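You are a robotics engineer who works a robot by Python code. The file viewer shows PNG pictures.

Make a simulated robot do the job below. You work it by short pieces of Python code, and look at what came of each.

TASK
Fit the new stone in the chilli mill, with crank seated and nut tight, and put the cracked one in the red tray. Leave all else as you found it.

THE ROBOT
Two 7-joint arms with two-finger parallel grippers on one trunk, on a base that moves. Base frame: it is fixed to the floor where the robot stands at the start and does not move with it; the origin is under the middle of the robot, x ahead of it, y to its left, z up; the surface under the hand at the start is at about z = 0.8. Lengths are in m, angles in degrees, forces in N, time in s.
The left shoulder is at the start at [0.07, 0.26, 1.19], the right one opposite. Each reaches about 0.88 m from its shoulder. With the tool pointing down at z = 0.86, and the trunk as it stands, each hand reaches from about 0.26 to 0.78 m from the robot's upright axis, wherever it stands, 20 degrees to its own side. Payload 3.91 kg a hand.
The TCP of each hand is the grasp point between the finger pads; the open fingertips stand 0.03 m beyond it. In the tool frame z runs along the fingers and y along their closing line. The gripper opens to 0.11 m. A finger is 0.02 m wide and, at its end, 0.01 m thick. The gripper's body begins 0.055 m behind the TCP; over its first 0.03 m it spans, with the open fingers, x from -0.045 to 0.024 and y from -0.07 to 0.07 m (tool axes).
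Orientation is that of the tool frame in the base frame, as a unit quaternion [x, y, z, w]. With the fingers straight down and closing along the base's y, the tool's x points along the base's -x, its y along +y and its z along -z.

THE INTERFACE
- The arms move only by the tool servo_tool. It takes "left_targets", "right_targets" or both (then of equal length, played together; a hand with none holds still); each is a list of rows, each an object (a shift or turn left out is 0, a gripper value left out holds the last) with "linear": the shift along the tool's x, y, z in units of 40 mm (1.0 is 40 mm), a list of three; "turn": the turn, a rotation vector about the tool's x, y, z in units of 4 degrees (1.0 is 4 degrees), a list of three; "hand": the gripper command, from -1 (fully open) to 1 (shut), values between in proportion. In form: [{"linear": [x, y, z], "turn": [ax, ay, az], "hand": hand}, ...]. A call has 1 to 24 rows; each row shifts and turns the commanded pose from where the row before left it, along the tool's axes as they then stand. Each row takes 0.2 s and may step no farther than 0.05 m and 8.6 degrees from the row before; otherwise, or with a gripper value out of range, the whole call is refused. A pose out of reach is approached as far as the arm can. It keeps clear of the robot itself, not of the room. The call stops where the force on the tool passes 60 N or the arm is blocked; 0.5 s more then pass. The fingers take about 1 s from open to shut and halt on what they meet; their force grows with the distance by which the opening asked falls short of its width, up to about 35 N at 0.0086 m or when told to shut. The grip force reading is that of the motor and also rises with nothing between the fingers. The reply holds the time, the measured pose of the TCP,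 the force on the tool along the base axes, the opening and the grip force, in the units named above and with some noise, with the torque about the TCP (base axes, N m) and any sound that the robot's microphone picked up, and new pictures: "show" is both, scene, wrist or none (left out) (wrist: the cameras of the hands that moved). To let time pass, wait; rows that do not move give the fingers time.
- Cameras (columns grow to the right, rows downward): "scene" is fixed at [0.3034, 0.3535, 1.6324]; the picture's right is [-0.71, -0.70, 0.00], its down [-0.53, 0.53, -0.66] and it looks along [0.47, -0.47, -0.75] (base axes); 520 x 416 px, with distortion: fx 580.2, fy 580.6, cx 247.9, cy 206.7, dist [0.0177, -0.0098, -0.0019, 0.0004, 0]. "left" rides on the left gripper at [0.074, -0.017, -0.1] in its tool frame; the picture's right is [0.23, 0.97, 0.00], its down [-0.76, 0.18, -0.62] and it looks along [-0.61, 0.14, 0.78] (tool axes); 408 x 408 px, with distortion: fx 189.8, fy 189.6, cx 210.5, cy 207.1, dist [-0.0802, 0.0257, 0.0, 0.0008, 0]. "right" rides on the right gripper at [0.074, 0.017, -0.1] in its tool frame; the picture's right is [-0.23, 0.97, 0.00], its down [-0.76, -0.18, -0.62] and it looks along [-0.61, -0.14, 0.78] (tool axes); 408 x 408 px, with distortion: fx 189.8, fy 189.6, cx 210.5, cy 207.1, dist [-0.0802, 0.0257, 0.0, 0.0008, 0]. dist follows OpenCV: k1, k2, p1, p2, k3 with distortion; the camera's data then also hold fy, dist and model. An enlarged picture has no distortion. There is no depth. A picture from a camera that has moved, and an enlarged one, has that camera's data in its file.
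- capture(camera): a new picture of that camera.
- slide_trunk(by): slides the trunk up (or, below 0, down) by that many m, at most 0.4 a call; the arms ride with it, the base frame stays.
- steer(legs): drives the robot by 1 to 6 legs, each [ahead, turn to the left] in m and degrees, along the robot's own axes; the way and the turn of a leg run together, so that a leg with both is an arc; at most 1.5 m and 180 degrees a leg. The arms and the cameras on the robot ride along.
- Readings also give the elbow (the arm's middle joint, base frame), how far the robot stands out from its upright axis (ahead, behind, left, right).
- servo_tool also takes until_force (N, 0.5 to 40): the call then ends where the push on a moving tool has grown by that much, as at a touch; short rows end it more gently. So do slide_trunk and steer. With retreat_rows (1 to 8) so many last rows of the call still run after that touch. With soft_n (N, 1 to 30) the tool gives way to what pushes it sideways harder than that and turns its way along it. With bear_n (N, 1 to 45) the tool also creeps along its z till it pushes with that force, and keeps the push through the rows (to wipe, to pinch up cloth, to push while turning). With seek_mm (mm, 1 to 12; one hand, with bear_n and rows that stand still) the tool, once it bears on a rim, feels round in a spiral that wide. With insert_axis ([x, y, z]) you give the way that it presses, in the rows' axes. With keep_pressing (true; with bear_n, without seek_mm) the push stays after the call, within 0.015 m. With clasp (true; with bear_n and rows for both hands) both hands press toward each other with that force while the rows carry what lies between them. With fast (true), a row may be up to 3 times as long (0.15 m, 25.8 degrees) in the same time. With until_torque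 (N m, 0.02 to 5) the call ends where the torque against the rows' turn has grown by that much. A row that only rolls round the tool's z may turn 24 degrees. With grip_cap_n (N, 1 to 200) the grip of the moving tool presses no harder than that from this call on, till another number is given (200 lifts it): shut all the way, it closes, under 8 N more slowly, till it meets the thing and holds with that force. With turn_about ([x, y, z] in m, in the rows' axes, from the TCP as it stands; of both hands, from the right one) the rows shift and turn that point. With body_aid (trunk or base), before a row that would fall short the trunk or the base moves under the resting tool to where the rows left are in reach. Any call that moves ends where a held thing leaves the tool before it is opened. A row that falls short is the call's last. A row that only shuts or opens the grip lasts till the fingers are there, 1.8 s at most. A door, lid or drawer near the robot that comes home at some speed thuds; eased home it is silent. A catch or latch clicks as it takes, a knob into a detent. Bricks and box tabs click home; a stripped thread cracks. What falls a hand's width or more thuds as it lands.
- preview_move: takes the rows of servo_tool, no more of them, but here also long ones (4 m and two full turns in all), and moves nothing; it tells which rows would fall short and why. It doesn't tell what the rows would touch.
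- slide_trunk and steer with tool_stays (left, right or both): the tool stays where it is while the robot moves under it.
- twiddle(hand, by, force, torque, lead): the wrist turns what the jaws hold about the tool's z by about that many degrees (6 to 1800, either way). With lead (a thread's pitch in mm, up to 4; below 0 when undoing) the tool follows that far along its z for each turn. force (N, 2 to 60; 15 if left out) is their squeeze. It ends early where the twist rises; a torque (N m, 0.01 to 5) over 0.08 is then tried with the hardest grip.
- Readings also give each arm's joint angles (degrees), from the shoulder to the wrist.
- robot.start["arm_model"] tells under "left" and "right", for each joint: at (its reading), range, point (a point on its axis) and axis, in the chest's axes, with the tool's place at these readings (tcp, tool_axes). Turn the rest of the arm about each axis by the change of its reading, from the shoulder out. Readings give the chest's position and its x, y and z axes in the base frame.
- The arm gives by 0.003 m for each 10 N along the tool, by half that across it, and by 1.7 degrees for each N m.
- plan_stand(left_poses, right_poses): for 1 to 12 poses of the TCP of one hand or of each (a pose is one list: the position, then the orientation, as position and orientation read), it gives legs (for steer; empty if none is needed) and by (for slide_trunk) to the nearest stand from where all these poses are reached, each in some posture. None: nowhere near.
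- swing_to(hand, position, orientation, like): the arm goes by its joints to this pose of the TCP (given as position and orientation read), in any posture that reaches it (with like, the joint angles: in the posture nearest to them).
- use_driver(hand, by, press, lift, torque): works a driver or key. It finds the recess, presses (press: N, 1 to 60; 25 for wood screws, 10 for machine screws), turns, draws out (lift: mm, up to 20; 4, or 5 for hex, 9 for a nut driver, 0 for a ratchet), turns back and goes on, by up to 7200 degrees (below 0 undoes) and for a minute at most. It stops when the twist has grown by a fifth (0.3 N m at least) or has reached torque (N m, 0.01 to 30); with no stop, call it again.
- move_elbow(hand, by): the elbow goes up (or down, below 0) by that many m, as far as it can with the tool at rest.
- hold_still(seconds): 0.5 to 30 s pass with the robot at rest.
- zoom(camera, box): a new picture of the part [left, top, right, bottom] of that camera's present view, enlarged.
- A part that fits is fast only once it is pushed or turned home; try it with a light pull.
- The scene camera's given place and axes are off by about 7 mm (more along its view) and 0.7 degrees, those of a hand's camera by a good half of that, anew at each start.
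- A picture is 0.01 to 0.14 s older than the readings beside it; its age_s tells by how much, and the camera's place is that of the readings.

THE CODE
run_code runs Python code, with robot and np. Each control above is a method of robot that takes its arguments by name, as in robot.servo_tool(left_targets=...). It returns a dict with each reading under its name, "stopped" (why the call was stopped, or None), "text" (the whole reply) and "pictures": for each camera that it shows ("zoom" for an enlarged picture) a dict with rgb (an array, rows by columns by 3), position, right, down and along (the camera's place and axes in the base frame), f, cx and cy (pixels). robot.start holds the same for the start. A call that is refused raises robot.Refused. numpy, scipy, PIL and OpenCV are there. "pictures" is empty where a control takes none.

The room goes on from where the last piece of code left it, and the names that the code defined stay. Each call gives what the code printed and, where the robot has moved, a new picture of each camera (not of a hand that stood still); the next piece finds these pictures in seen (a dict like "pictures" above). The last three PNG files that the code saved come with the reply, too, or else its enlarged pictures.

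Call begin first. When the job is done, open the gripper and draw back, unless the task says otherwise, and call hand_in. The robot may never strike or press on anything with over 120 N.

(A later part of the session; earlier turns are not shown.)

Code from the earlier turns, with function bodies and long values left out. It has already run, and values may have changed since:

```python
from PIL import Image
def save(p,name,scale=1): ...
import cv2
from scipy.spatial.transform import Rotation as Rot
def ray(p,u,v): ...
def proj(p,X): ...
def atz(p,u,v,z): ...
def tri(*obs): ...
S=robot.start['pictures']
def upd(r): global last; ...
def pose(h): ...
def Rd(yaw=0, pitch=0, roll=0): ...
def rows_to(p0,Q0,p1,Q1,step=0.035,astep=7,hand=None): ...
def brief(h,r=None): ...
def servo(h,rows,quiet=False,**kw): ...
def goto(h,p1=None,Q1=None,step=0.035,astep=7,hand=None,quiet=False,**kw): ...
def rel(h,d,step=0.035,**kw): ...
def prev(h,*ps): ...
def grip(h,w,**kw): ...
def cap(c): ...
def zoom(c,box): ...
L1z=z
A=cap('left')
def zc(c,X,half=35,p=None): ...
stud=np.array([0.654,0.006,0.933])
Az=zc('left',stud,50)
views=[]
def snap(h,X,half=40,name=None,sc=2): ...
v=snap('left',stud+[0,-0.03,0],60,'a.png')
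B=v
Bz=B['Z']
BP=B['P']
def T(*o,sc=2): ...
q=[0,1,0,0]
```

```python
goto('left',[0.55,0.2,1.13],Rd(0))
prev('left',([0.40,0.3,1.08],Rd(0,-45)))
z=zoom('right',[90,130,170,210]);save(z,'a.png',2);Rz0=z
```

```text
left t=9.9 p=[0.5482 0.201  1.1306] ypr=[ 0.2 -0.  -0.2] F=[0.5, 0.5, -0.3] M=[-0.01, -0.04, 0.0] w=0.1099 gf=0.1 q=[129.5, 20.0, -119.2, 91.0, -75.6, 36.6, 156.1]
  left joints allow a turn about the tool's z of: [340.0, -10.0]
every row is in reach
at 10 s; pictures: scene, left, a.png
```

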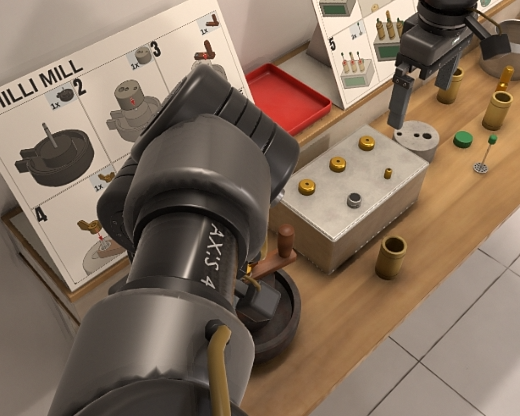

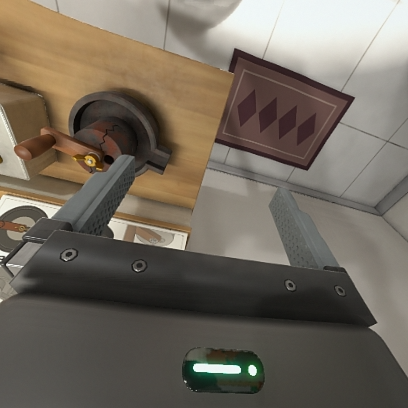

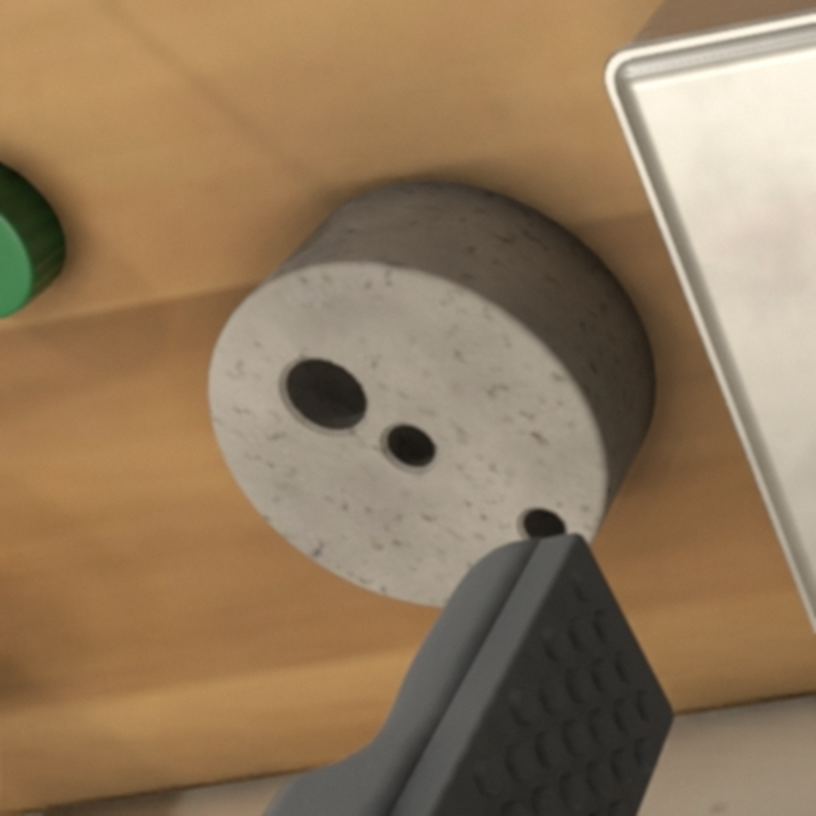

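```python
goto('left',[0.40,0.3,1.08],Rd(0,-45))
C=cap('left');save(C,'a.png',2.5)
```

```text
left t=11.8 p=[0.3989 0.299  1.0823] ypr=[  0.1 -44.7   0.1] F=[-0.5, 0.8, -0.7] M=[-0.02, 0.01, 0.03] w=0.1099 gf=0.0 q=[130.0, 19.7, -147.2, 100.9, -77.7, 70.0, 136.0]
  left joints allow a turn about the tool's z of: [300.0, -40.0]
at 12 s; pictures: scene, left, a.png
```

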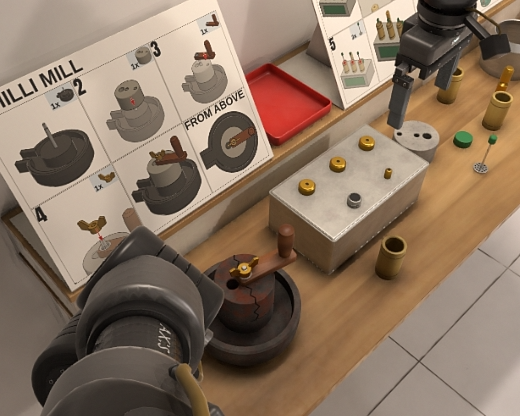

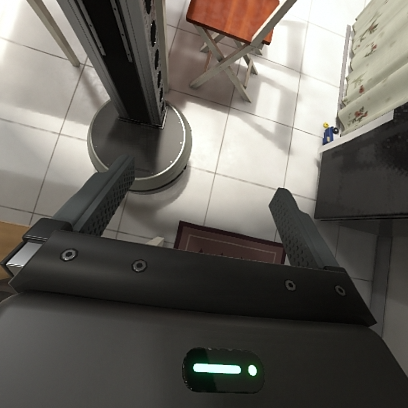

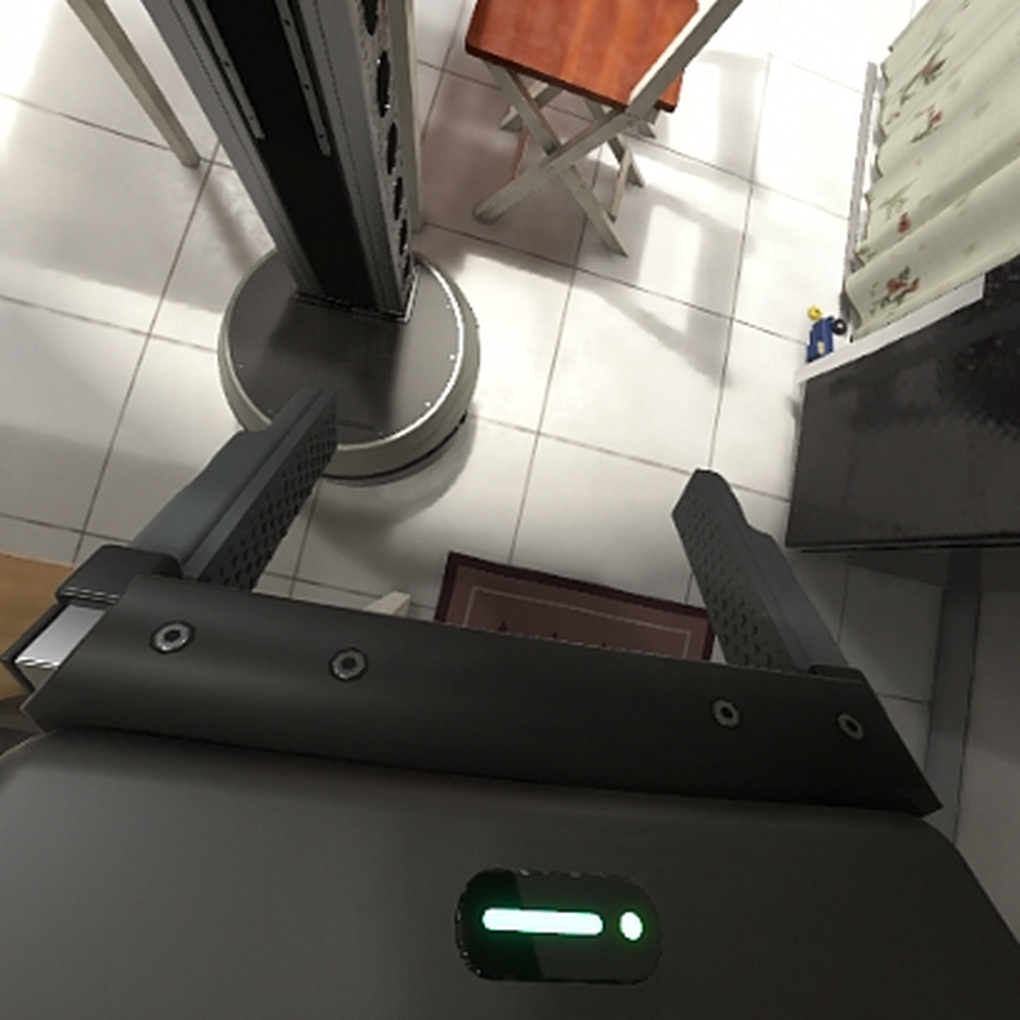

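```python
from scipy.optimize import least_squares
AM=robot.start['arm_model']
def fk(h,q):
    m=AM[h];R=np.eye(3);t=np.zeros(3);pts=[]
    for i in range(7):
        a=np.array(m['axis'][i]);a=a/np.linalg.norm(a);p=np.array(m['point'][i])
        pts.append(R@p+t)
        Ri=Rot.from_rotvec(a*np.radians(q[i]-m['at'][i])).as_matrix()
        t=R@(p-Ri@p)+t;R=R@Ri
    return R@np.array(m['tcp'])+t,R@np.array(m['tool_axes']).T,pts
def ik(h,p,Q,base=(0,0,0),cz=1.19,q0=None):
    Rb=Rot.from_euler('z',base[2],degrees=True)
    pl=Rb.inv().apply(np.array(p)-[base[0],base[1],cz]);Ql=(Rb.inv()*Q)
    rg=np.array(AM[h]['range']);mid=rg.mean(1);hw=(rg[:,1]-rg[:,0])/2
    def f(q):
        t,R,_=fk(h,q)
        return np.r_[(t-pl)*1000,(Ql.inv()*Rot.from_matrix(R)).as_rotvec()*300,(((q-mid)/hw)**3)[:6]*0.5]
    best=None
    for q7 in (-120,0,120):
        q=np.array(q0 if q0 is not None else AM[h]['at'],float);q[6]=q7;q=np.clip(q,rg[:,0]+1,rg[:,1]-1)
        s=least_squares(f,q,bounds=(rg[:,0],rg[:,1]),max_nfev=60)
        if best is None or s.cost<best.cost: best=s
    q=best.x
    return np.round(q),round(float(np.linalg.norm(best.fun[:6])),1),round(float(np.min(np.minimum(q-rg[:,0],rg[:,1]-q)[:6])))
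for base,cz in [((0.2,0,0),1.19),((0.2,0,0),1.29),((0.2,-0.05,0),1.29)]:
    print(base,cz)
    for h,p,Q in [('left',[0.646,0.02,0.96],Rd(-90)),('left',[0.63,-0.05,0.97],Rd(0)),('left',[0.646,0.02,1.08],Rd(-90)),('right',[0.646,0.02,0.91],Rd(0)),('right',[0.646,0.02,1.08],Rd(0)),('right',[0.66,-0.48,0.85],Rd(90)),('right',[0.87,-0.31,0.95],Rd(0)),('right',[0.87,-0.31,1.05],Rd(0))]:
        print('  ',h,p,ik(h,p,Q,base,cz))
```

```text
(0.2, 0, 0) 1.19
   left [0.646, 0.02, 0.96] (array([ 113.,    1., -114.,  107.,  -60.,   15.,  106.]), 0.0, 24)
   left [0.63, -0.05, 0.97] (array([ 114.,   -9., -112.,  100.,  -61.,   19., -160.]), 0.0, 14)
   left [0.646, 0.02, 1.08] (array([ 129.,    2., -112.,  106.,  -60.,   32.,  105.]), 0.0, 24)
   right [0.646, 0.02, 0.91] (array([ 106.,   -6., -115.,  100.,  -62.,   11., -165.]), 0.0, 17)
   right [0.646, 0.02, 1.08] (array([ 128.,   -3., -111.,  100.,  -60.,   34., -164.]), 0.0, 20)
   right [0.66, -0.48, 0.85] (array([  97.,   63., -117.,  100.,  -69.,   -0.,   36.]), 0.0, 15)
   right [0.87, -0.31, 0.95] (array([ 105.,   18., -130.,   54.,  -68.,   32.,  128.]), 0.0, 16)
   right [0.87, -0.31, 1.05] (array([ 116.,   14., -140.,   54.,  -69.,   45.,  127.]), 0.0, 7)
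(0.2, 0, 0) 1.29
   left [0.646, 0.02, 0.96] (array([  99.,   -0., -117.,  102.,  -62.,    3.,  101.]), 0.0, 22)
   left [0.63, -0.05, 0.97] (array([  99.,  -10., -114.,   95.,  -63.,    7., -165.]), 0.0, 13)
   left [0.646, 0.02, 1.08] (array([ 116.,    1., -114.,  108.,  -60.,   18.,  106.]), 0.0, 24)
   right [0.646, 0.02, 0.91] (array([  91.,   -7., -117.,   91.,  -63.,    0., -172.]), 0.0, 16)
   right [0.646, 0.02, 1.08] (array([ 115.,   -5., -113.,  102.,  -60.,   20., -163.]), 0.0, 18)
   right [0.66, -0.48, 0.85] (array([  75.,   60., -104.,   90.,  -63.,   -7.,   29.]), 0.0, 21)
   right [0.87, -0.31, 0.95] (array([  92.,   17., -123.,   46.,  -67.,   23.,  123.]), 0.0, 17)
   right [0.87, -0.31, 1.05] (array([ 105.,   18., -130.,   54.,  -68.,   32.,  128.]), 0.0, 16)
(0.2, -0.05, 0) 1.29
   left [0.646, 0.02, 0.96] (array([  99.,    7., -118.,  108.,  -62.,    1.,   99.]), 0.0, 22)
   left [0.63, -0.05, 0.97] (array([ 100.,   -3., -116.,  103.,  -62.,    4., -165.]), 0.0, 20)
   left [0.646, 0.02, 1.08] (array([ 116.,    8., -115.,  114.,  -60.,   16.,  104.]), 0.0, 24)
   right [0.646, 0.02, 0.91] (array([  91.,  -14., -118.,   83.,  -62.,    4., -172.]), 0.0, 9)
   right [0.646, 0.02, 1.08] (array([ 115.,  -12., -112.,   93.,  -61.,   23., -164.]), 0.0, 11)
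   right [0.66, -0.48, 0.85] (array([  77.,   56., -107.,   95.,  -63.,  -10.,   38.]), 0.0, 21)
   right [0.87, -0.31, 0.95] (array([  92.,   13., -123.,   47.,  -66.,   23.,  129.]), 0.0, 18)
   right [0.87, -0.31, 1.05] (array([ 105.,   13., -129.,   55.,  -67.,   32.,  134.]), 0.0, 17)
at 12 s; pictures: none, as the robot has not moved
```

```python
goto('left',[0.42,0.28,1.08],Rd(-45,0))
goto('right',[0.44,-0.32,1.08],Rd(30,0))
r=upd(robot.slide_trunk(by=0.07));brief('left',r)
r=upd(robot.steer(legs=[[0.2,0]]));print(r['text'])
```

```text
left t=14.0 p=[0.4205 0.2827 1.0788] ypr=[-45.4  -0.1  -0. ] F=[0.0, 0.3, -0.6] M=[0.01, -0.02, 0.04] w=0.1099 gf=0.1 q=[137.4, 39.1, -125.2, 127.9, -66.7, 26.6, 127.5]
  left joints allow a turn about the tool's z of: [300.0, -40.0]
right t=16.1 p=[ 0.4397 -0.3198  1.078 ] ypr=[29.9 -0.1 -0.2] F=[0.8, 0.6, 0.2] M=[-0.04, -0.01, 0.05] w=0.11 gf=0.0 q=[135.3, 44.2, -123.9, 122.6, -73.4, 25.9, 132.7]
  right joints allow a turn about the tool's z of: [40.0, -300.0]
left t=17.5 p=[0.4199 0.2812 1.1472] ypr=[-45.3  -0.4  -0.2] F=[-0.3, -0.4, 0.0] M=[0.02, -0.02, -0.03] w=0.1099 gf=0.0 q=[137.2, 39.3, -124.5, 127.8, -67.3, 26.9, 127.5]
t: 19.5
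left_position: [0.6237, 0.2762, 1.1479]
left_orientation: [0.389, 0.921, -0.001, -0.003]
left_ft_force: [0.3, 0.1, 0.1]
left_moment: [0.0, 0.08, 0.01]
left_grip_width: 0.1099
left_gripper_force: 0.1
left_joint angles: [137.3, 39.3, -124.5, 127.8, -67.3, 26.9, 127.5]
left_elbow: [0.4934, 0.4769, 1.476]
right_position: [0.6368, -0.3258, 1.1472]
right_orientation: [-0.254, 0.967, -0.001, 0.0]
right_ft_force: [-0.4, 0.6, 0.4]
right_moment: [-0.04, -0.02, 0.01]
right_grip_width: 0.11
right_gripper_force: 0.1
right_joint angles: [136.0, 43.9, -124.7, 122.6, -72.8, 26.3, 132.8]
right_elbow: [0.4775, -0.5101, 1.4554]
trunk travel left (down, up): [-0.769, 0.171]
robot x, y, heading: [0.1965, -0.0017, -0.3]
stands out: [0.49, 0.284, 0.559, 0.583]
chest position: [0.2014, -0.0014, 1.2589]
chest axes: [[1.0, -0.0094, -0.0022], [0.0094, 1.0, 0.0001], [0.0022, -0.0001, 1.0]]
at 20 s; pictures: scene, right, left
```

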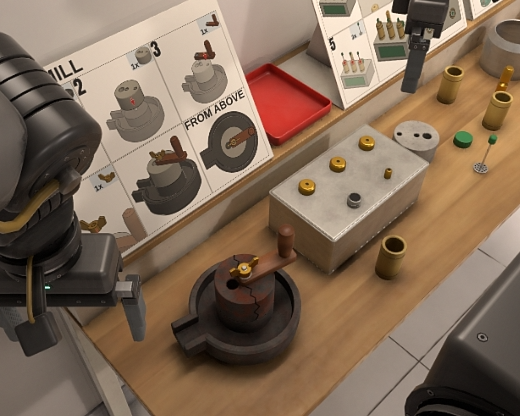

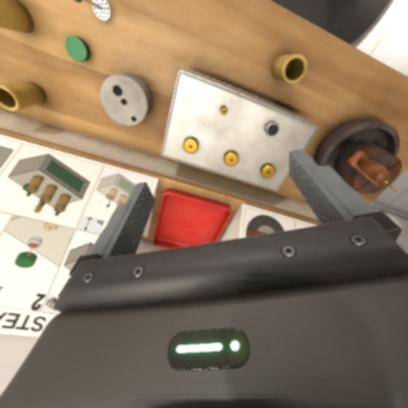

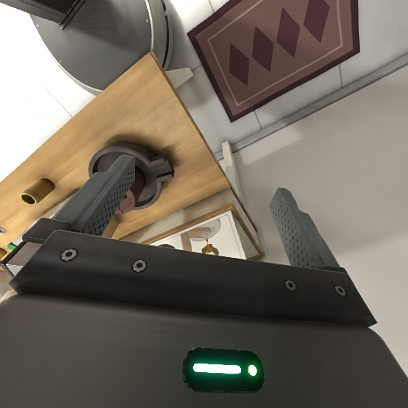

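```python
def fine(h,p,Q,tol=0.0004,n=3,step=0.035,**kw):
    r=goto(h,p,Q,quiet=True,step=step,**kw)
    for i in range(n):
        if r.get('stopped'): break
        p0,Q0=pose(h)
        if np.linalg.norm(p0-np.array(p))<tol and np.degrees((Q0.inv()*Q).magnitude())<0.25: break
        if np.linalg.norm(p0-np.array(p))>0.01: break
        r=goto(h,p,Q,quiet=True)
    brief(h,r);return r
stud=np.array([0.646,0.020,0.949])
views=[]
def sheet(ims,name,cols=2,sc=1.25):
    ims=[np.array(Image.fromarray(i['rgb'] if isinstance(i,dict) else i).resize((int(408*sc),int(408*sc)),Image.LANCZOS)) for i in ims]
    while len(ims)%cols: ims.append(np.zeros_like(ims[0]))
    Image.fromarray(np.vstack([np.hstack(ims[i:i+cols]) for i in range(0,len(ims),cols)])).save(name)
for yaw,z in [(-45,1.07),(-100,1.07),(-170,1.07),(-250,1.07)]:
    goto('left',[0.646,0.02,z],Rd(yaw))
    snap('left',stud,34)
sheet([v['Z'] for v in views],'a.png')
```

```text
left t=21.6 p=[0.6438 0.019  1.0666] ypr=[-45.3  -0.4   0.1] F=[0.0, 1.5, -0.2] M=[0.02, 0.04, -0.01] w=0.1099 gf=0.1 q=[119.3, 1.6, -114.6, 108.8, -58.7, 20.7, 151.8]
  left joints allow a turn about the tool's z of: [330.0, -20.0]
left t=24.2 p=[0.6464 0.0213 1.0729] ypr=[-99.7  -0.    0.2] F=[0.9, -0.9, 0.5] M=[0.01, 0.01, 0.03] w=0.1099 gf=0.1 q=[123.6, 0.4, -119.6, 109.3, -52.1, 22.7, 98.6]
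  left joints allow a turn about the tool's z of: [280.0, -80.0]
left t=27.2 p=[0.6468 0.0199 1.0697] ypr=[-170.    -0.    -0.1] F=[0.2, -0.1, -0.7] M=[-0.01, 0.03, -0.01] w=0.1099 gf=0.1 q=[127.0, -2.4, -125.8, 109.6, -44.0, 23.8, 30.3]
  left joints allow a turn about the tool's z of: [210.0, -150.0]
left t=30.4 p=[0.6436 0.0208 1.0702] ypr=[109.7   0.2  -0. ] F=[0.3, -0.4, 0.2] M=[0.0, 0.03, 0.02] w=0.1099 gf=0.0 q=[128.7, -3.6, -128.1, 110.2, -40.5, 24.2, -48.7]
  left joints allow a turn about the tool's z of: [130.0, -230.0]
at 31 s; pictures: scene, left, a.png
```

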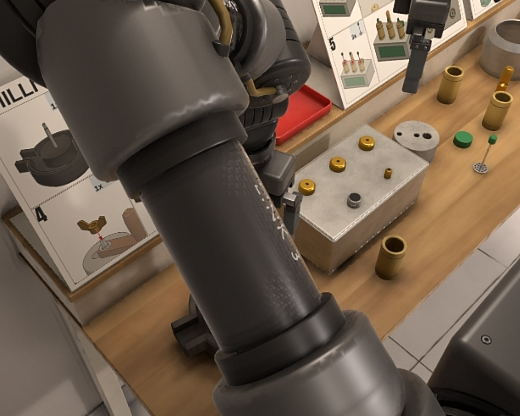

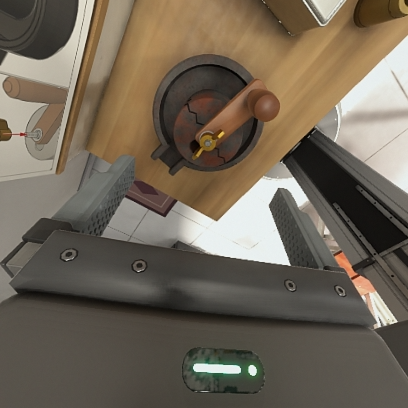

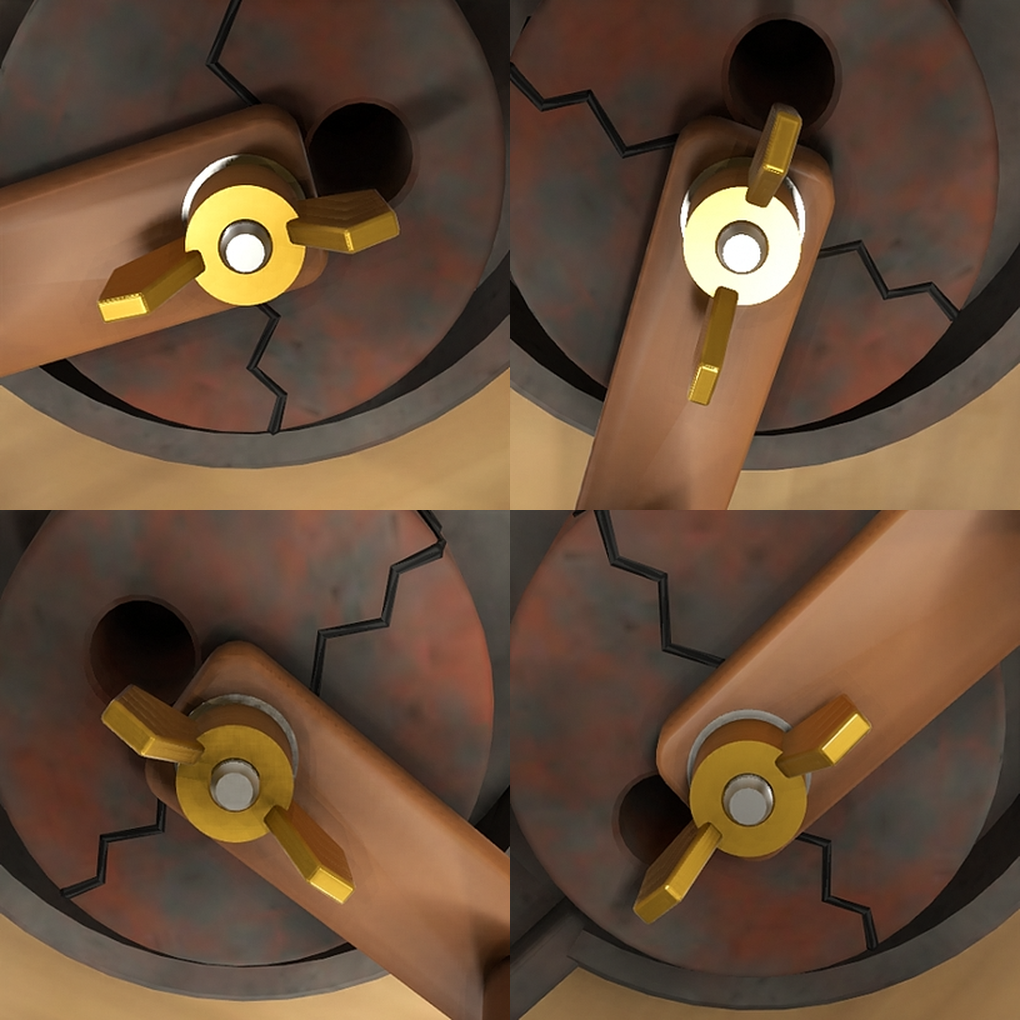

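```python
for v in views: print(v['pose'][0])
for p,Q in [([0.646,0.02,1.01],Rd(-100)),([0.646,0.02,1.04],Rd(-100,25)),([0.60,0.10,1.06],Rd(-60)),([0.69,0.04,1.05],Rd(-130,-12))]:
    if len(views)==4: goto('left',[0.646,0.02,1.07],Rd(-170),quiet=True); goto('left',[0.646,0.02,1.07],Rd(-100),quiet=True)
    goto('left',p,Q)
    v=snap('left',stud,40);print(v['pose'][0])
sheet([v['Z'] for v in views[4:]],'a.png')
```

```text
[0.6441 0.0188 1.0663]
[0.6464 0.0211 1.073 ]
[0.647  0.0201 1.0698]
[0.6438 0.021  1.0702]
left t=36.7 p=[0.6439 0.0209 1.0086] ypr=[-100.1   -0.2   -0.1] F=[-0.3, -0.5, 0.4] M=[0.01, 0.01, -0.01] w=0.1099 gf=0.1 q=[112.3, 0.1, -117.8, 107.6, -57.5, 13.4, 96.3]
  left joints allow a turn about the tool's z of: [280.0, -80.0]
[0.6438 0.0205 1.0088]
left t=38.5 p=[0.6491 0.0201 1.0431] ypr=[-100.    24.9    0.2] F=[0.3, -1.0, 0.5] M=[0.03, 0.0, 0.0] w=0.1099 gf=0.0 q=[108.5, 19.0, -112.0, 114.3, -43.4, 11.0, 88.9]
  left joints allow a turn about the tool's z of: [270.0, -80.0]
[0.6491 0.0206 1.0428]
left t=40.8 p=[0.6    0.0987 1.061 ] ypr=[-59.7  -0.   -0.2] F=[-0.6, 0.4, -0.2] M=[-0.01, 0.0, 0.01] w=0.1099 gf=0.1 q=[118.7, 13.5, -113.1, 127.0, -60.7, 13.3, 142.1]
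  left joints allow a turn about the tool's z of: [310.0, -30.0]
[0.6003 0.0985 1.0609]
left t=43.9 p=[0.6905 0.0394 1.0491] ypr=[-130.2  -12.2   -0. ] F=[-1.2, 0.1, 0.4] M=[-0.01, 0.02, 0.0] w=0.1099 gf=0.1 q=[120.3, -5.1, -123.0, 102.7, -60.8, 17.2, 63.5]
  left joints allow a turn about the tool's z of: [190.0, -110.0]
[0.6902 0.0394 1.0491]
at 44 s; pictures: scene, left, a.png
```

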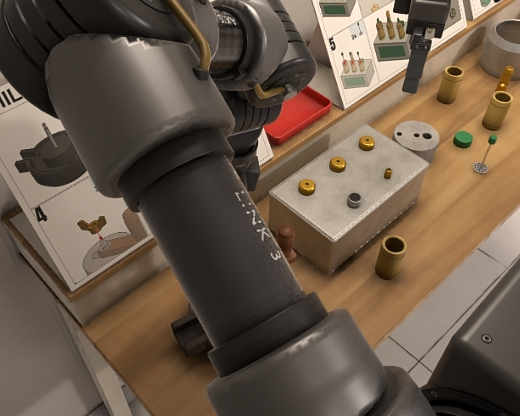

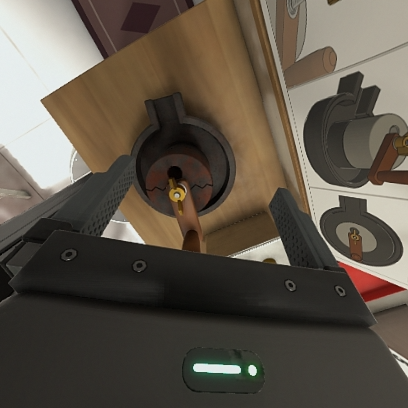

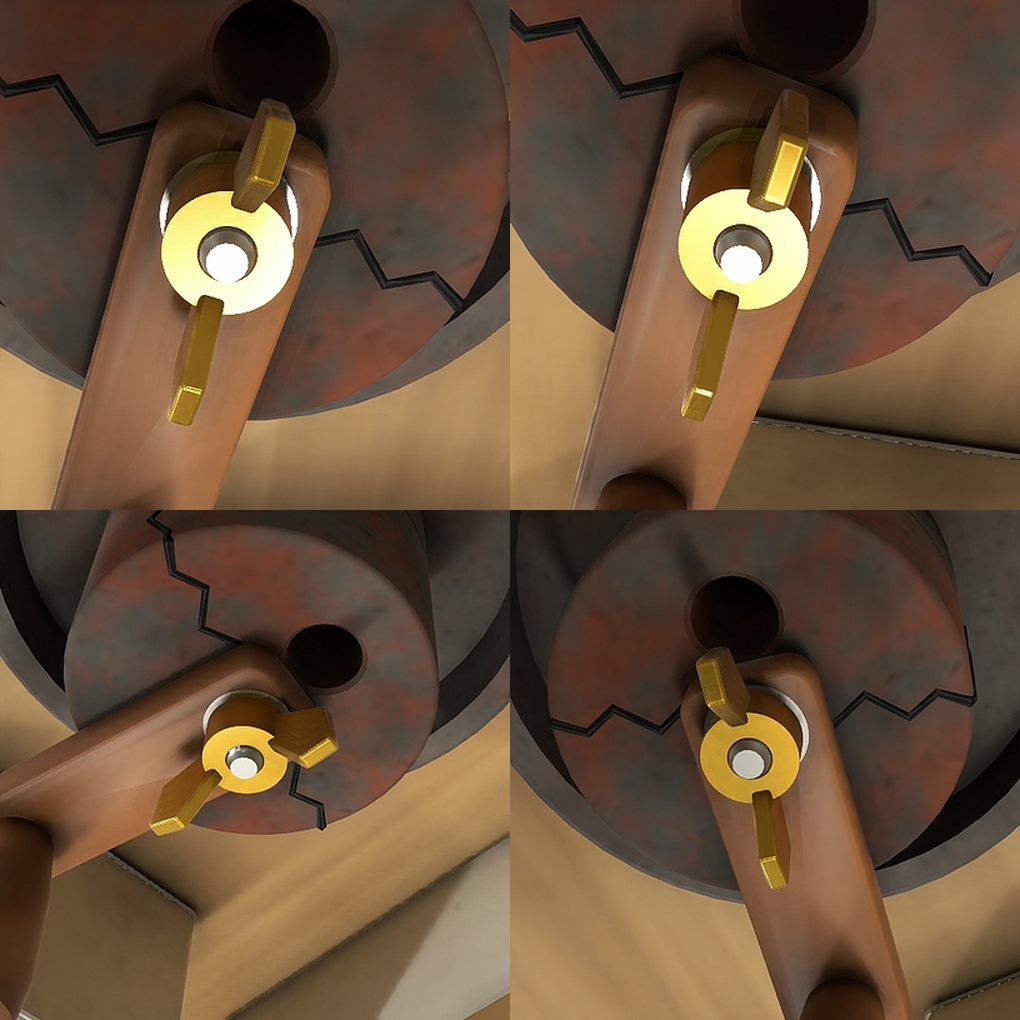

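```python
CAL={'left':np.zeros(6),'right':np.zeros(6),'scene':np.zeros(6)}
def corr(p,c):
    if isinstance(c,str): c=CAL[c]
    Rm=np.stack([p['right'],p['down'],p['along']],1)
    U,_,Vt=np.linalg.svd(Rm);Rm=U@Vt
    R2=Rm@Rot.from_rotvec(c[3:]).as_matrix()
    q=dict(p);q['position']=np.array(p['position'])+Rm@c[:3];q['right'],q['down'],q['along']=R2.T
    return q
def mont(i,u,v,sc=1.25):
    s=int(408*sc);return (u%s+.5)/sc-.5,(v%s+.5)/sc-.5
obsL={
'stud':{0:(245,252),1:(741,253),2:(234,790),3:(748,804),4:(227,262),5:(740,264),6:(241,767),7:(747,764)},
'A':{0:(210,64),1:(625,153),2:(320,633),3:(666,647),4:(100,139),5:(622,94),6:(202,627),7:(661,728)},
'B':{1:(588,95),2:(387,624),3:(663,577),4:(56,78),5:(577,21),6:(205,587),7:(613,708)},
'C':{1:(544,105),2:(394,568),3:(611,561),4:(5,91),5:(525,34),6:(171,571),7:(587,733)},
'D':{0:(276,317),1:(858,245),2:(162,828),3:(828,842),4:(357,234),5:(885,202),7:(867,695)},
'E':{0:(252,367),1:(887,294),2:(104,836),3:(826,897),4:(385,284),5:(913,256),6:(293,794),7:(908,716)},
'F':{0:(283,397),1:(930,287),2:(101,881),3:(867,913),4:(433,276),5:(963,249),6:(321,805),7:(961,692)},
'w1':{0:(122,306),1:(703,385),2:(329,885),3:(845,736),4:(184,406),5:(697,404),6:(168,826),7:(773,871)},
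'w2':{0:(373,235),2:(124,729),3:(660,903),6:(318,753),7:(709,684)},
'feed':{0:(361,155),1:(783,74),2:(143,653),6:(325,658),7:(736,617)},
}
OBS=[('left',views[i]['Z'],n,*mont(i,*uv)) for n,d in obsL.items() for i,uv in d.items()]
def bundle(OBS,cams,fixed={},verbose=True):
    names=sorted({o[2] for o in OBS}-set(fixed))
    X0={n:tri(*[(corr(o[1],o[0]),o[3],o[4]) for o in OBS if o[2]==n])[0] for n in names}
    x0=np.r_[np.concatenate([CAL[c] for c in cams]),np.concatenate([X0[n] for n in names]) if names else []]
    def un(x):
        C=dict(CAL);C.update({c:x[6*i:6*i+6] for i,c in enumerate(cams)})
        P={n:x[6*len(cams)+3*i:6*len(cams)+3*i+3] for i,n in enumerate(names)};P.update(fixed);return C,P
    def res(x):
        C,P=un(x);out=[]
        for c,p,n,u,v in OBS:
            q=corr(p,C[c]);d=np.linalg.norm(P[n]-q['position'])
            out+=list((proj(q,P[n])-[u,v])*d/p['f']*1000)
        return np.array(out)
    def f(x):
        C,P=un(x)
        return np.r_[res(x)/0.4,np.concatenate([np.r_[C[c][:3]/0.004,C[c][3:]/np.radians(0.5)] for c in cams])]
    s=least_squares(f,x0,loss='soft_l1',x_scale=0.001);C,P=un(s.x);r=res(s.x).reshape(-1,2)
    if verbose:
        for c in cams: print(c,C[c][:3]*1000,np.degrees(C[c][3:]))
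        for n in P: print(n,P[n])
        print('rms mm',np.sqrt((r**2).mean()),'max',np.abs(r).max())
    return C,P,r
C_,PT,r=bundle(OBS,['left']);CAL.update(C_)
print([(o[2],np.round(x,2)) for o,x in zip(OBS,r) if o[2]=='stud'])
```

```text
left [-0.6269 -4.3152  3.3105] [-1.6012  0.7332  0.2945]
A [0.6263 0.0266 0.9285]
B [0.6196 0.035  0.9275]
C [0.612 0.033 0.928]
D [0.6588 0.0344 0.9722]
E [0.6599 0.0362 0.9879]
F [0.6643 0.0395 0.9924]
feed [0.6512 0.0396 0.9287]
stud [0.6445 0.022  0.9573]
w1 [0.6396 0.0038 0.965 ]
w2 [0.6497 0.04   0.9671]
rms mm 15.23247205954211 max 58.725613407894826
[('stud', array([-0.14, -1.66])), ('stud', array([-0.02, -1.7 ])), ('stud', array([-1.53, -2.59])), ('stud', array([ 0.55, -3.11])), ('stud', array([0.64, 0.51])), ('stud', array([0.08, 0.42])), ('stud', array([0.49, 0.18])), ('stud', array([-1.66,  0.69]))]
at 44 s; pictures: none, as the robot has not moved
```

```python
for a,b in ('AD','BE','CF'):
    for i in (2,3): obsL[a][i],obsL[b][i]=obsL[b][i],obsL[a][i]
CAL['left']=np.zeros(6)
OBS=[('left',views[i]['Z'],n,*mont(i,*uv)) for n,d in obsL.items() for i,uv in d.items()]
C_,PT,r=bundle(OBS,['left']);CAL.update(C_)
print([(np.round(x,2).tolist()) for o,x in zip(OBS,r) if o[2]=='stud'])
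```

```text
left [ 1.6896 -1.459  -0.3134] [-0.0862  0.2819 -0.3341]
A [0.6234 0.0288 0.9237]
B [0.6173 0.0379 0.9234]
C [0.6097 0.0359 0.9244]
D [0.6654 0.0161 0.9237]
E [0.6714 0.0073 0.9239]
F [0.6793 0.0093 0.9239]
feed [0.6498 0.0418 0.9193]
stud [0.6442 0.0224 0.9509]
w1 [0.6391 0.0032 0.9589]
w2 [0.6494 0.0414 0.9595]
rms mm 0.8777281749496774 max 6.197205345185331
[[0.08, 0.37], [0.13, 0.58], [-1.54, -0.15], [0.84, -0.37], [-0.07, -0.23], [0.16, 0.08], [0.96, -0.39], [-1.05, 0.69]]
at 44 s; pictures: none, as the robot has not moved
```

```python
OBS=[o for o in OBS if o[2]!='feed']
C_,PT,r=bundle(OBS,['left']);CAL.update(C_)
for i,v in enumerate(views):
    rr=np.array([x for o,x in zip(OBS,r) if o[1] is v['Z']]);print(i,rr.mean(0),rr.std(0))
def Vc(i): return corr(views[i]['Z'],'left')
def mz(i,u,v,z): return atz(Vc(i),*mont(i,u,v),z)
zt=0.923
pts=[mz(6,*uv,zt) for uv in [(68,670),(100,585),(200,533),(300,543),(400,607),(435,700),(400,780),(300,830),(200,830)]]
def circ(pts):
    P=np.array(pts)[:,:2];A=np.c_[2*P,np.ones(len(P))];s=np.linalg.lstsq(A,(P**2).sum(1),rcond=None)[0]
    c=s[:2];r=np.sqrt(s[2]+c@c);return c,r,np.round((np.linalg.norm(P-c,axis=1)-r)*1000,1)
print('stone',circ(pts))
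print('boss',circ([mz(4,*uv,0.947) for uv in [(162,250),(294,250),(240,314),(200,196),(180,296)]]))
print('stud',circ([mz(4,*uv,0.948) for uv in [(198,255),(257,255),(227,227)]]))
print('handle top',tri((corr(A,'left'),263/2.5,298/2.5),(corr(BP,'left'),407/2.5,294/2.5),(corr(views[3]['P'],'left'),266,106)))
sheet([views[i]['P'] for i in (0,2,5,6)],'a.png')
```

```text
left [ 1.6398 -1.6386 -0.4546] [-0.1013  0.3035 -0.3007]
A [0.6234 0.0289 0.9233]
B [0.6173 0.038  0.923 ]
C [0.6096 0.0359 0.924 ]
D [0.6655 0.0161 0.9233]
E [0.6715 0.0073 0.9235]
F [0.6794 0.0093 0.9236]
stud [0.6443 0.0224 0.9506]
w1 [0.6392 0.0032 0.9586]
w2 [0.6495 0.0414 0.9592]
rms mm 0.8745411827444456 max 6.206189842018032
0 [0.1078 0.4184] [0.1794 0.1661]
1 [0.1047 0.5371] [0.1362 0.1315]
2 [-1.693  -0.3772] [0.4051 0.2452]
3 [ 0.4918 -0.4296] [0.275  0.1341]
4 [ 0.0342 -0.3175] [0.1771 0.1408]
5 [0.0379 0.1937] [0.2196 0.153 ]
6 [ 0.579  -0.4322] [0.2842 0.2205]
7 [-1.7491  0.6882] [1.5993 0.2653]
stone (array([0.6446, 0.0207]), np.float64(0.04381557536791188), array([-0.7,  0.5,  0.6, -0.6, -0.5,  0.5,  0.4, -0.8,  0.5]))
boss (array([0.6444, 0.0216]), np.float64(0.009623832669424386), array([-0.1, -0. , -0. ,  0. ,  0.1]))
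stud (array([0.6444, 0.022 ]), np.float64(0.0042510879042620894), array([0., 0., 0.]))
handle top (array([ 0.6278, -0.046 ,  0.9875]), [0.8, 1.1, 0.4])
at 44 s; pictures: a.png
```

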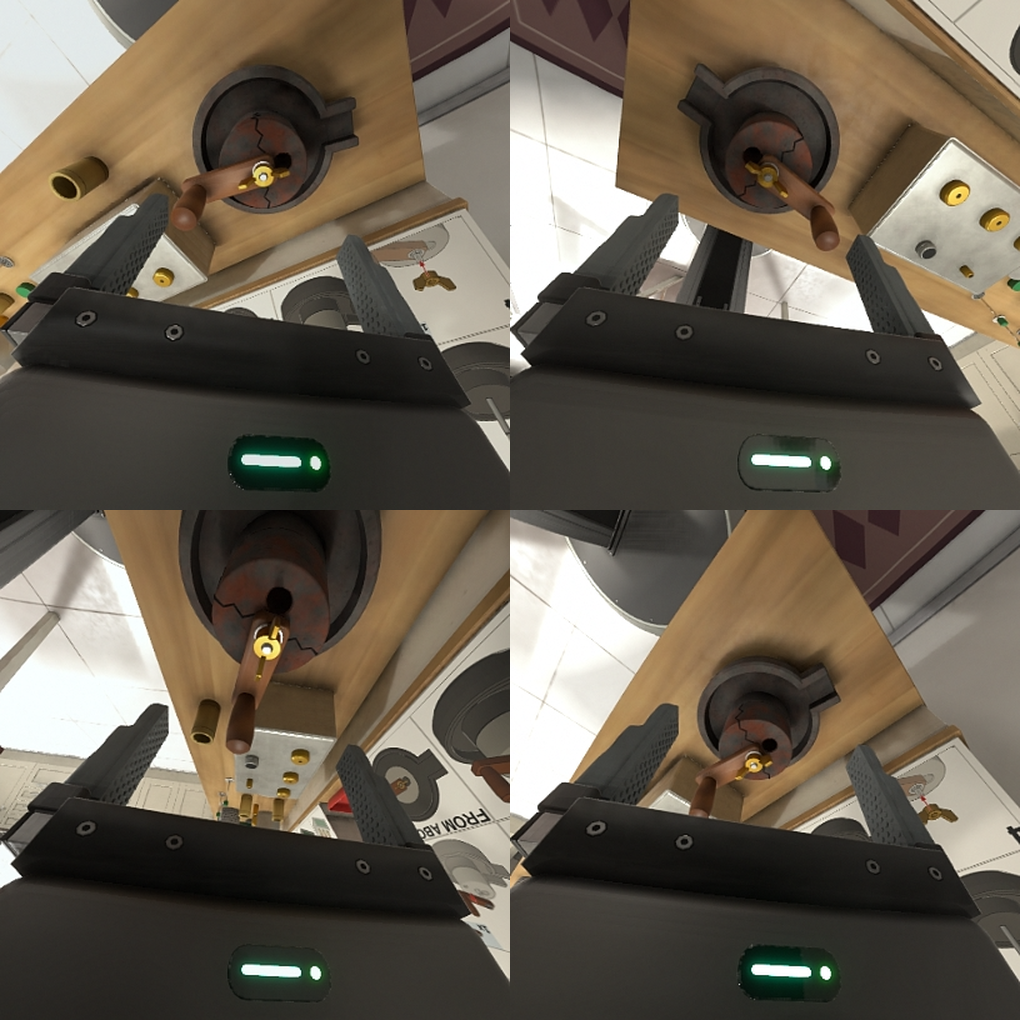

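```python
stud=np.array([0.6443,0.0220,0.9506])
goto('left',[0.6443,0.022,1.06],Rd(-195),quiet=True)
grip('left',0.06)
fine('left',[0.6443,0.022,1.0],Rd(-195))
v=snap('left',stud,36)
def overlay(Z,c,pts,name=None,sc=2,col=(0,255,0)):
    im=np.array(Image.fromarray(Z['rgb']).resize((Z['rgb'].shape[1]*sc,Z['rgb'].shape[0]*sc),Image.LANCZOS))
    q=corr(Z,c)
    for X in pts:
        u,v=(proj(q,X)+.5)*sc-.5
        cv2.drawMarker(im,(int(round(u)),int(round(v))),col,cv2.MARKER_CROSS,10,1)
    if name: Image.fromarray(im).save(name)
    return im
overlay(v['Z'],'left',[stud,PT['w1'],PT['w2']],'a.png')
z=zoom('scene',[215,235,285,295]);save(z,'b.png',1.5)
```

```text
left t=47.6 p=[0.6422 0.0224 1.0581] ypr=[164.9   0.1   0.2] F=[-0.1, -0.1, 0.2] M=[-0.01, 0.0, -0.01] w=0.0607 gf=0.0 q=[123.9, -0.8, -123.2, 110.3, -47.5, 21.4, 4.6]
  left joints allow a turn about the tool's z of: [180.0, -170.0]
left t=50.0 p=[0.6443 0.0225 1.0004] ypr=[164.9  -0.1  -0.2] F=[-0.3, 0.7, 0.2] M=[-0.01, -0.03, 0.05] w=0.0607 gf=0.1 q=[117.2, -3.5, -127.4, 108.9, -45.7, 14.3, 4.4]
  left joints allow a turn about the tool's z of: [180.0, -170.0]
at 51 s; pictures: scene, left, a.png, b.png
```

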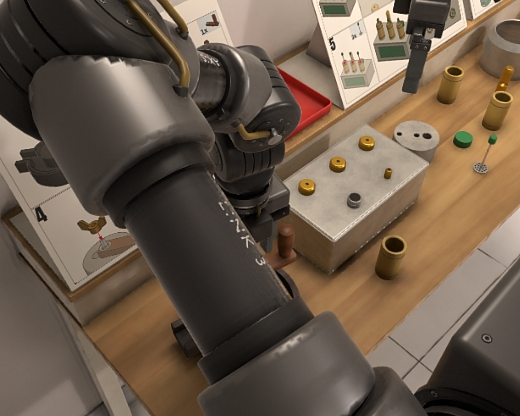

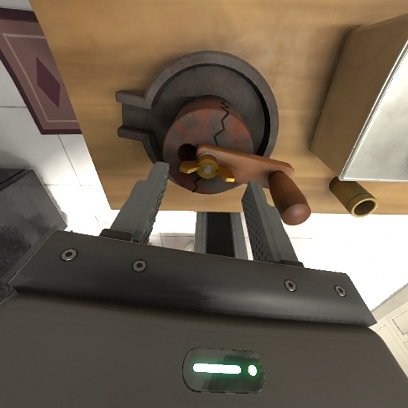

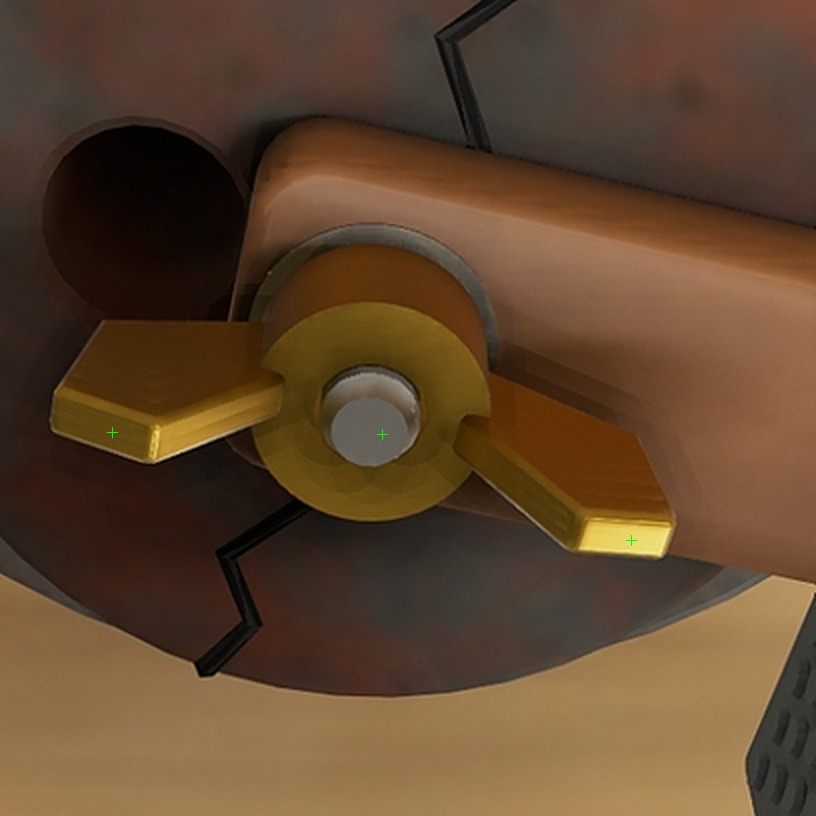

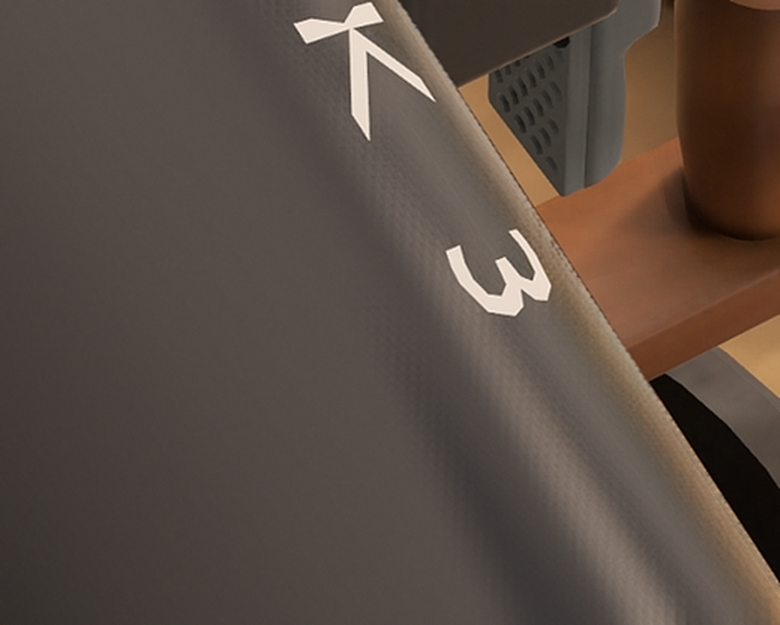

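```python
def px(u,v,sc=2): return (u+.5)/sc-.5,(v+.5)/sc-.5
q=corr(v['Z'],'left')
s_loc=atz(q,*px(369,431),0.9506);print(s_loc,v['pose'][0])
print(atz(q,*px(52,410),0.959),atz(q,*px(675,538),0.959))
fine('left',[s_loc[0],s_loc[1],0.976],Rd(-195),step=0.008,until_force=6)
r=grip('left',0,grip_cap_n=30)
r=upd(robot.hold_still(seconds=0.6));brief('left',r);print(r['left_mean force'])
v=snap('left',stud,50,'a.png')
```

```text
[0.6446 0.023  0.9506] [0.6442 0.0226 1.0003]
[0.6512 0.0456 0.959 ] [ 0.6395 -0.      0.959 ]
left t=53.7 p=[0.6445 0.0239 0.9776] ypr=[164.9  -0.2  -0. ] F=[0.7, 0.2, 0.0] M=[0.01, 0.01, 0.01] w=0.0607 gf=0.0 q=[113.6, -3.3, -127.6, 108.0, -46.6, 11.4, 3.2]
  left joints allow a turn about the tool's z of: [180.0, -170.0]
left t=54.7 p=[0.6444 0.0232 0.9768] ypr=[164.8  -0.1   0.2] F=[-0.9, -3.9, 0.3] M=[0.12, 0.01, 0.05] w=0.0466 gf=27.5 q=[113.5, -3.2, -127.6, 108.0, -46.5, 11.4, 3.1]
  left joints allow a turn about the tool's z of: [180.0, -170.0]
left t=55.3 p=[0.6444 0.0232 0.9768] ypr=[164.9  -0.2   0.1] F=[-1.6, -3.9, 0.2] M=[0.02, -0.02, 0.01] w=0.0466 gf=28.0 q=[113.5, -3.2, -127.6, 108.0, -46.5, 11.4, 3.1]
[-0.53, -3.12, 0.0]
at 56 s; pictures: scene, left, a.png
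```

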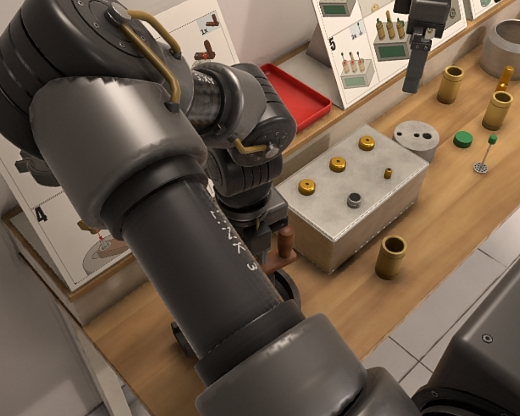

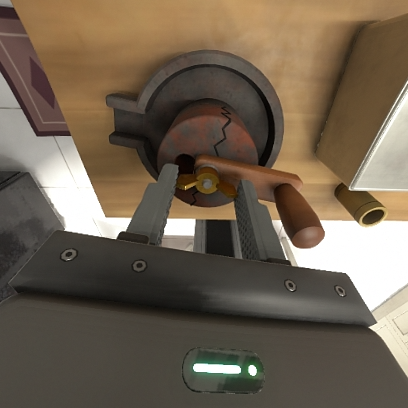

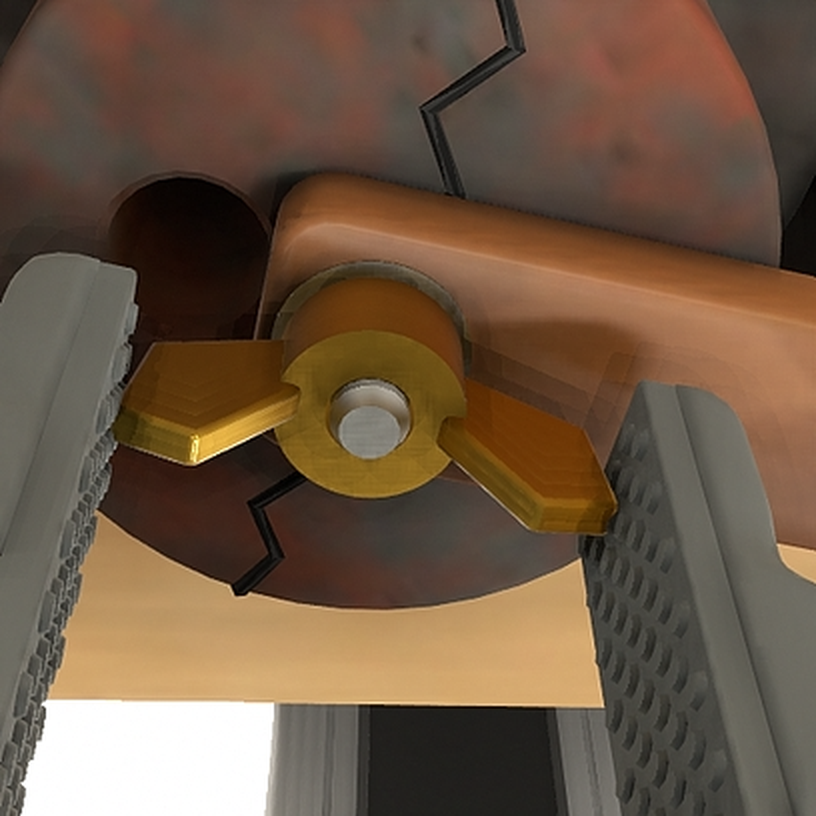

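```python
def shift(h,d,n=1,hand=None,**kw):
    p,Q=pose(h);l=(Q.inv().apply(np.array(d,float))/0.04/n).tolist()
    row={'linear':l}
    if hand is not None: row['hand']=hand
    return servo(h,[dict(row) for _ in range(n)],**kw)
def spin(h,yaw,dz=0,per=12,**kw):
    n=int(np.ceil(abs(yaw)/per))
    return servo(h,[{'linear':[0,0,-dz/n/0.04],'turn':[0,0,-yaw/n/4]} for _ in range(n)],**kw)
def mf(h,s=0.6):
    r=upd(robot.hold_still(seconds=s));return np.array(r[h+'_mean force'])
shift('left',[0,-0.0004,0])
for i in range(4):
    r=spin('left',10,per=5,until_torque=1.2)
    if r['stopped']: break
print(mf('left'))
v=snap('left',stud,50,'a.png')
```

```text
left t=56.1 p=[0.6445 0.0231 0.9768] ypr=[164.8  -0.1   0.1] F=[-1.8, -1.2, 0.9] M=[-0.01, 0.02, 0.02] w=0.0466 gf=28.1 q=[113.5, -3.3, -127.6, 107.9, -46.6, 11.5, 3.1]
  left joints allow a turn about the tool's z of: [180.0, -170.0]
left t=56.9 p=[0.6445 0.0232 0.9769] ypr=[174.3  -0.    0.1] F=[-0.7, 0.9, 0.7] M=[0.0, 0.03, -0.26] w=0.0466 gf=27.7 q=[112.7, -2.8, -126.3, 107.7, -48.3, 11.3, 12.2]
  left joints allow a turn about the tool's z of: [190.0, -160.0]
left t=57.6 p=[0.6445 0.0234 0.9769] ypr=[-175.3   -0.     0. ] F=[-0.2, 0.3, 0.4] M=[-0.01, -0.01, -0.11] w=0.0466 gf=27.5 q=[111.8, -2.2, -125.0, 107.5, -50.0, 11.0, 22.1]
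  left joints allow a turn about the tool's z of: [200.0, -150.0]
left t=58.3 p=[0.6445 0.0235 0.9769] ypr=[-165.1   -0.     0. ] F=[-0.4, 0.7, -0.4] M=[0.02, 0.02, -0.02] w=0.0466 gf=27.8 q=[111.8, -2.1, -124.7, 107.5, -50.3, 11.0, 32.2]
  left joints allow a turn about the tool's z of: [210.0, -140.0]
left t=59.1 p=[0.6445 0.0236 0.977 ] ypr=[-155.     0.     0.1] F=[-3.0, 1.3, -0.4] M=[-0.06, -0.02, -0.07] w=0.0466 gf=27.6 q=[110.9, -1.5, -123.4, 107.3, -52.0, 10.8, 41.6]
  left joints allow a turn about the tool's z of: [220.0, -130.0]
[-2.45  1.85  0.24]
at 60 s; pictures: scene, left, a.png
```

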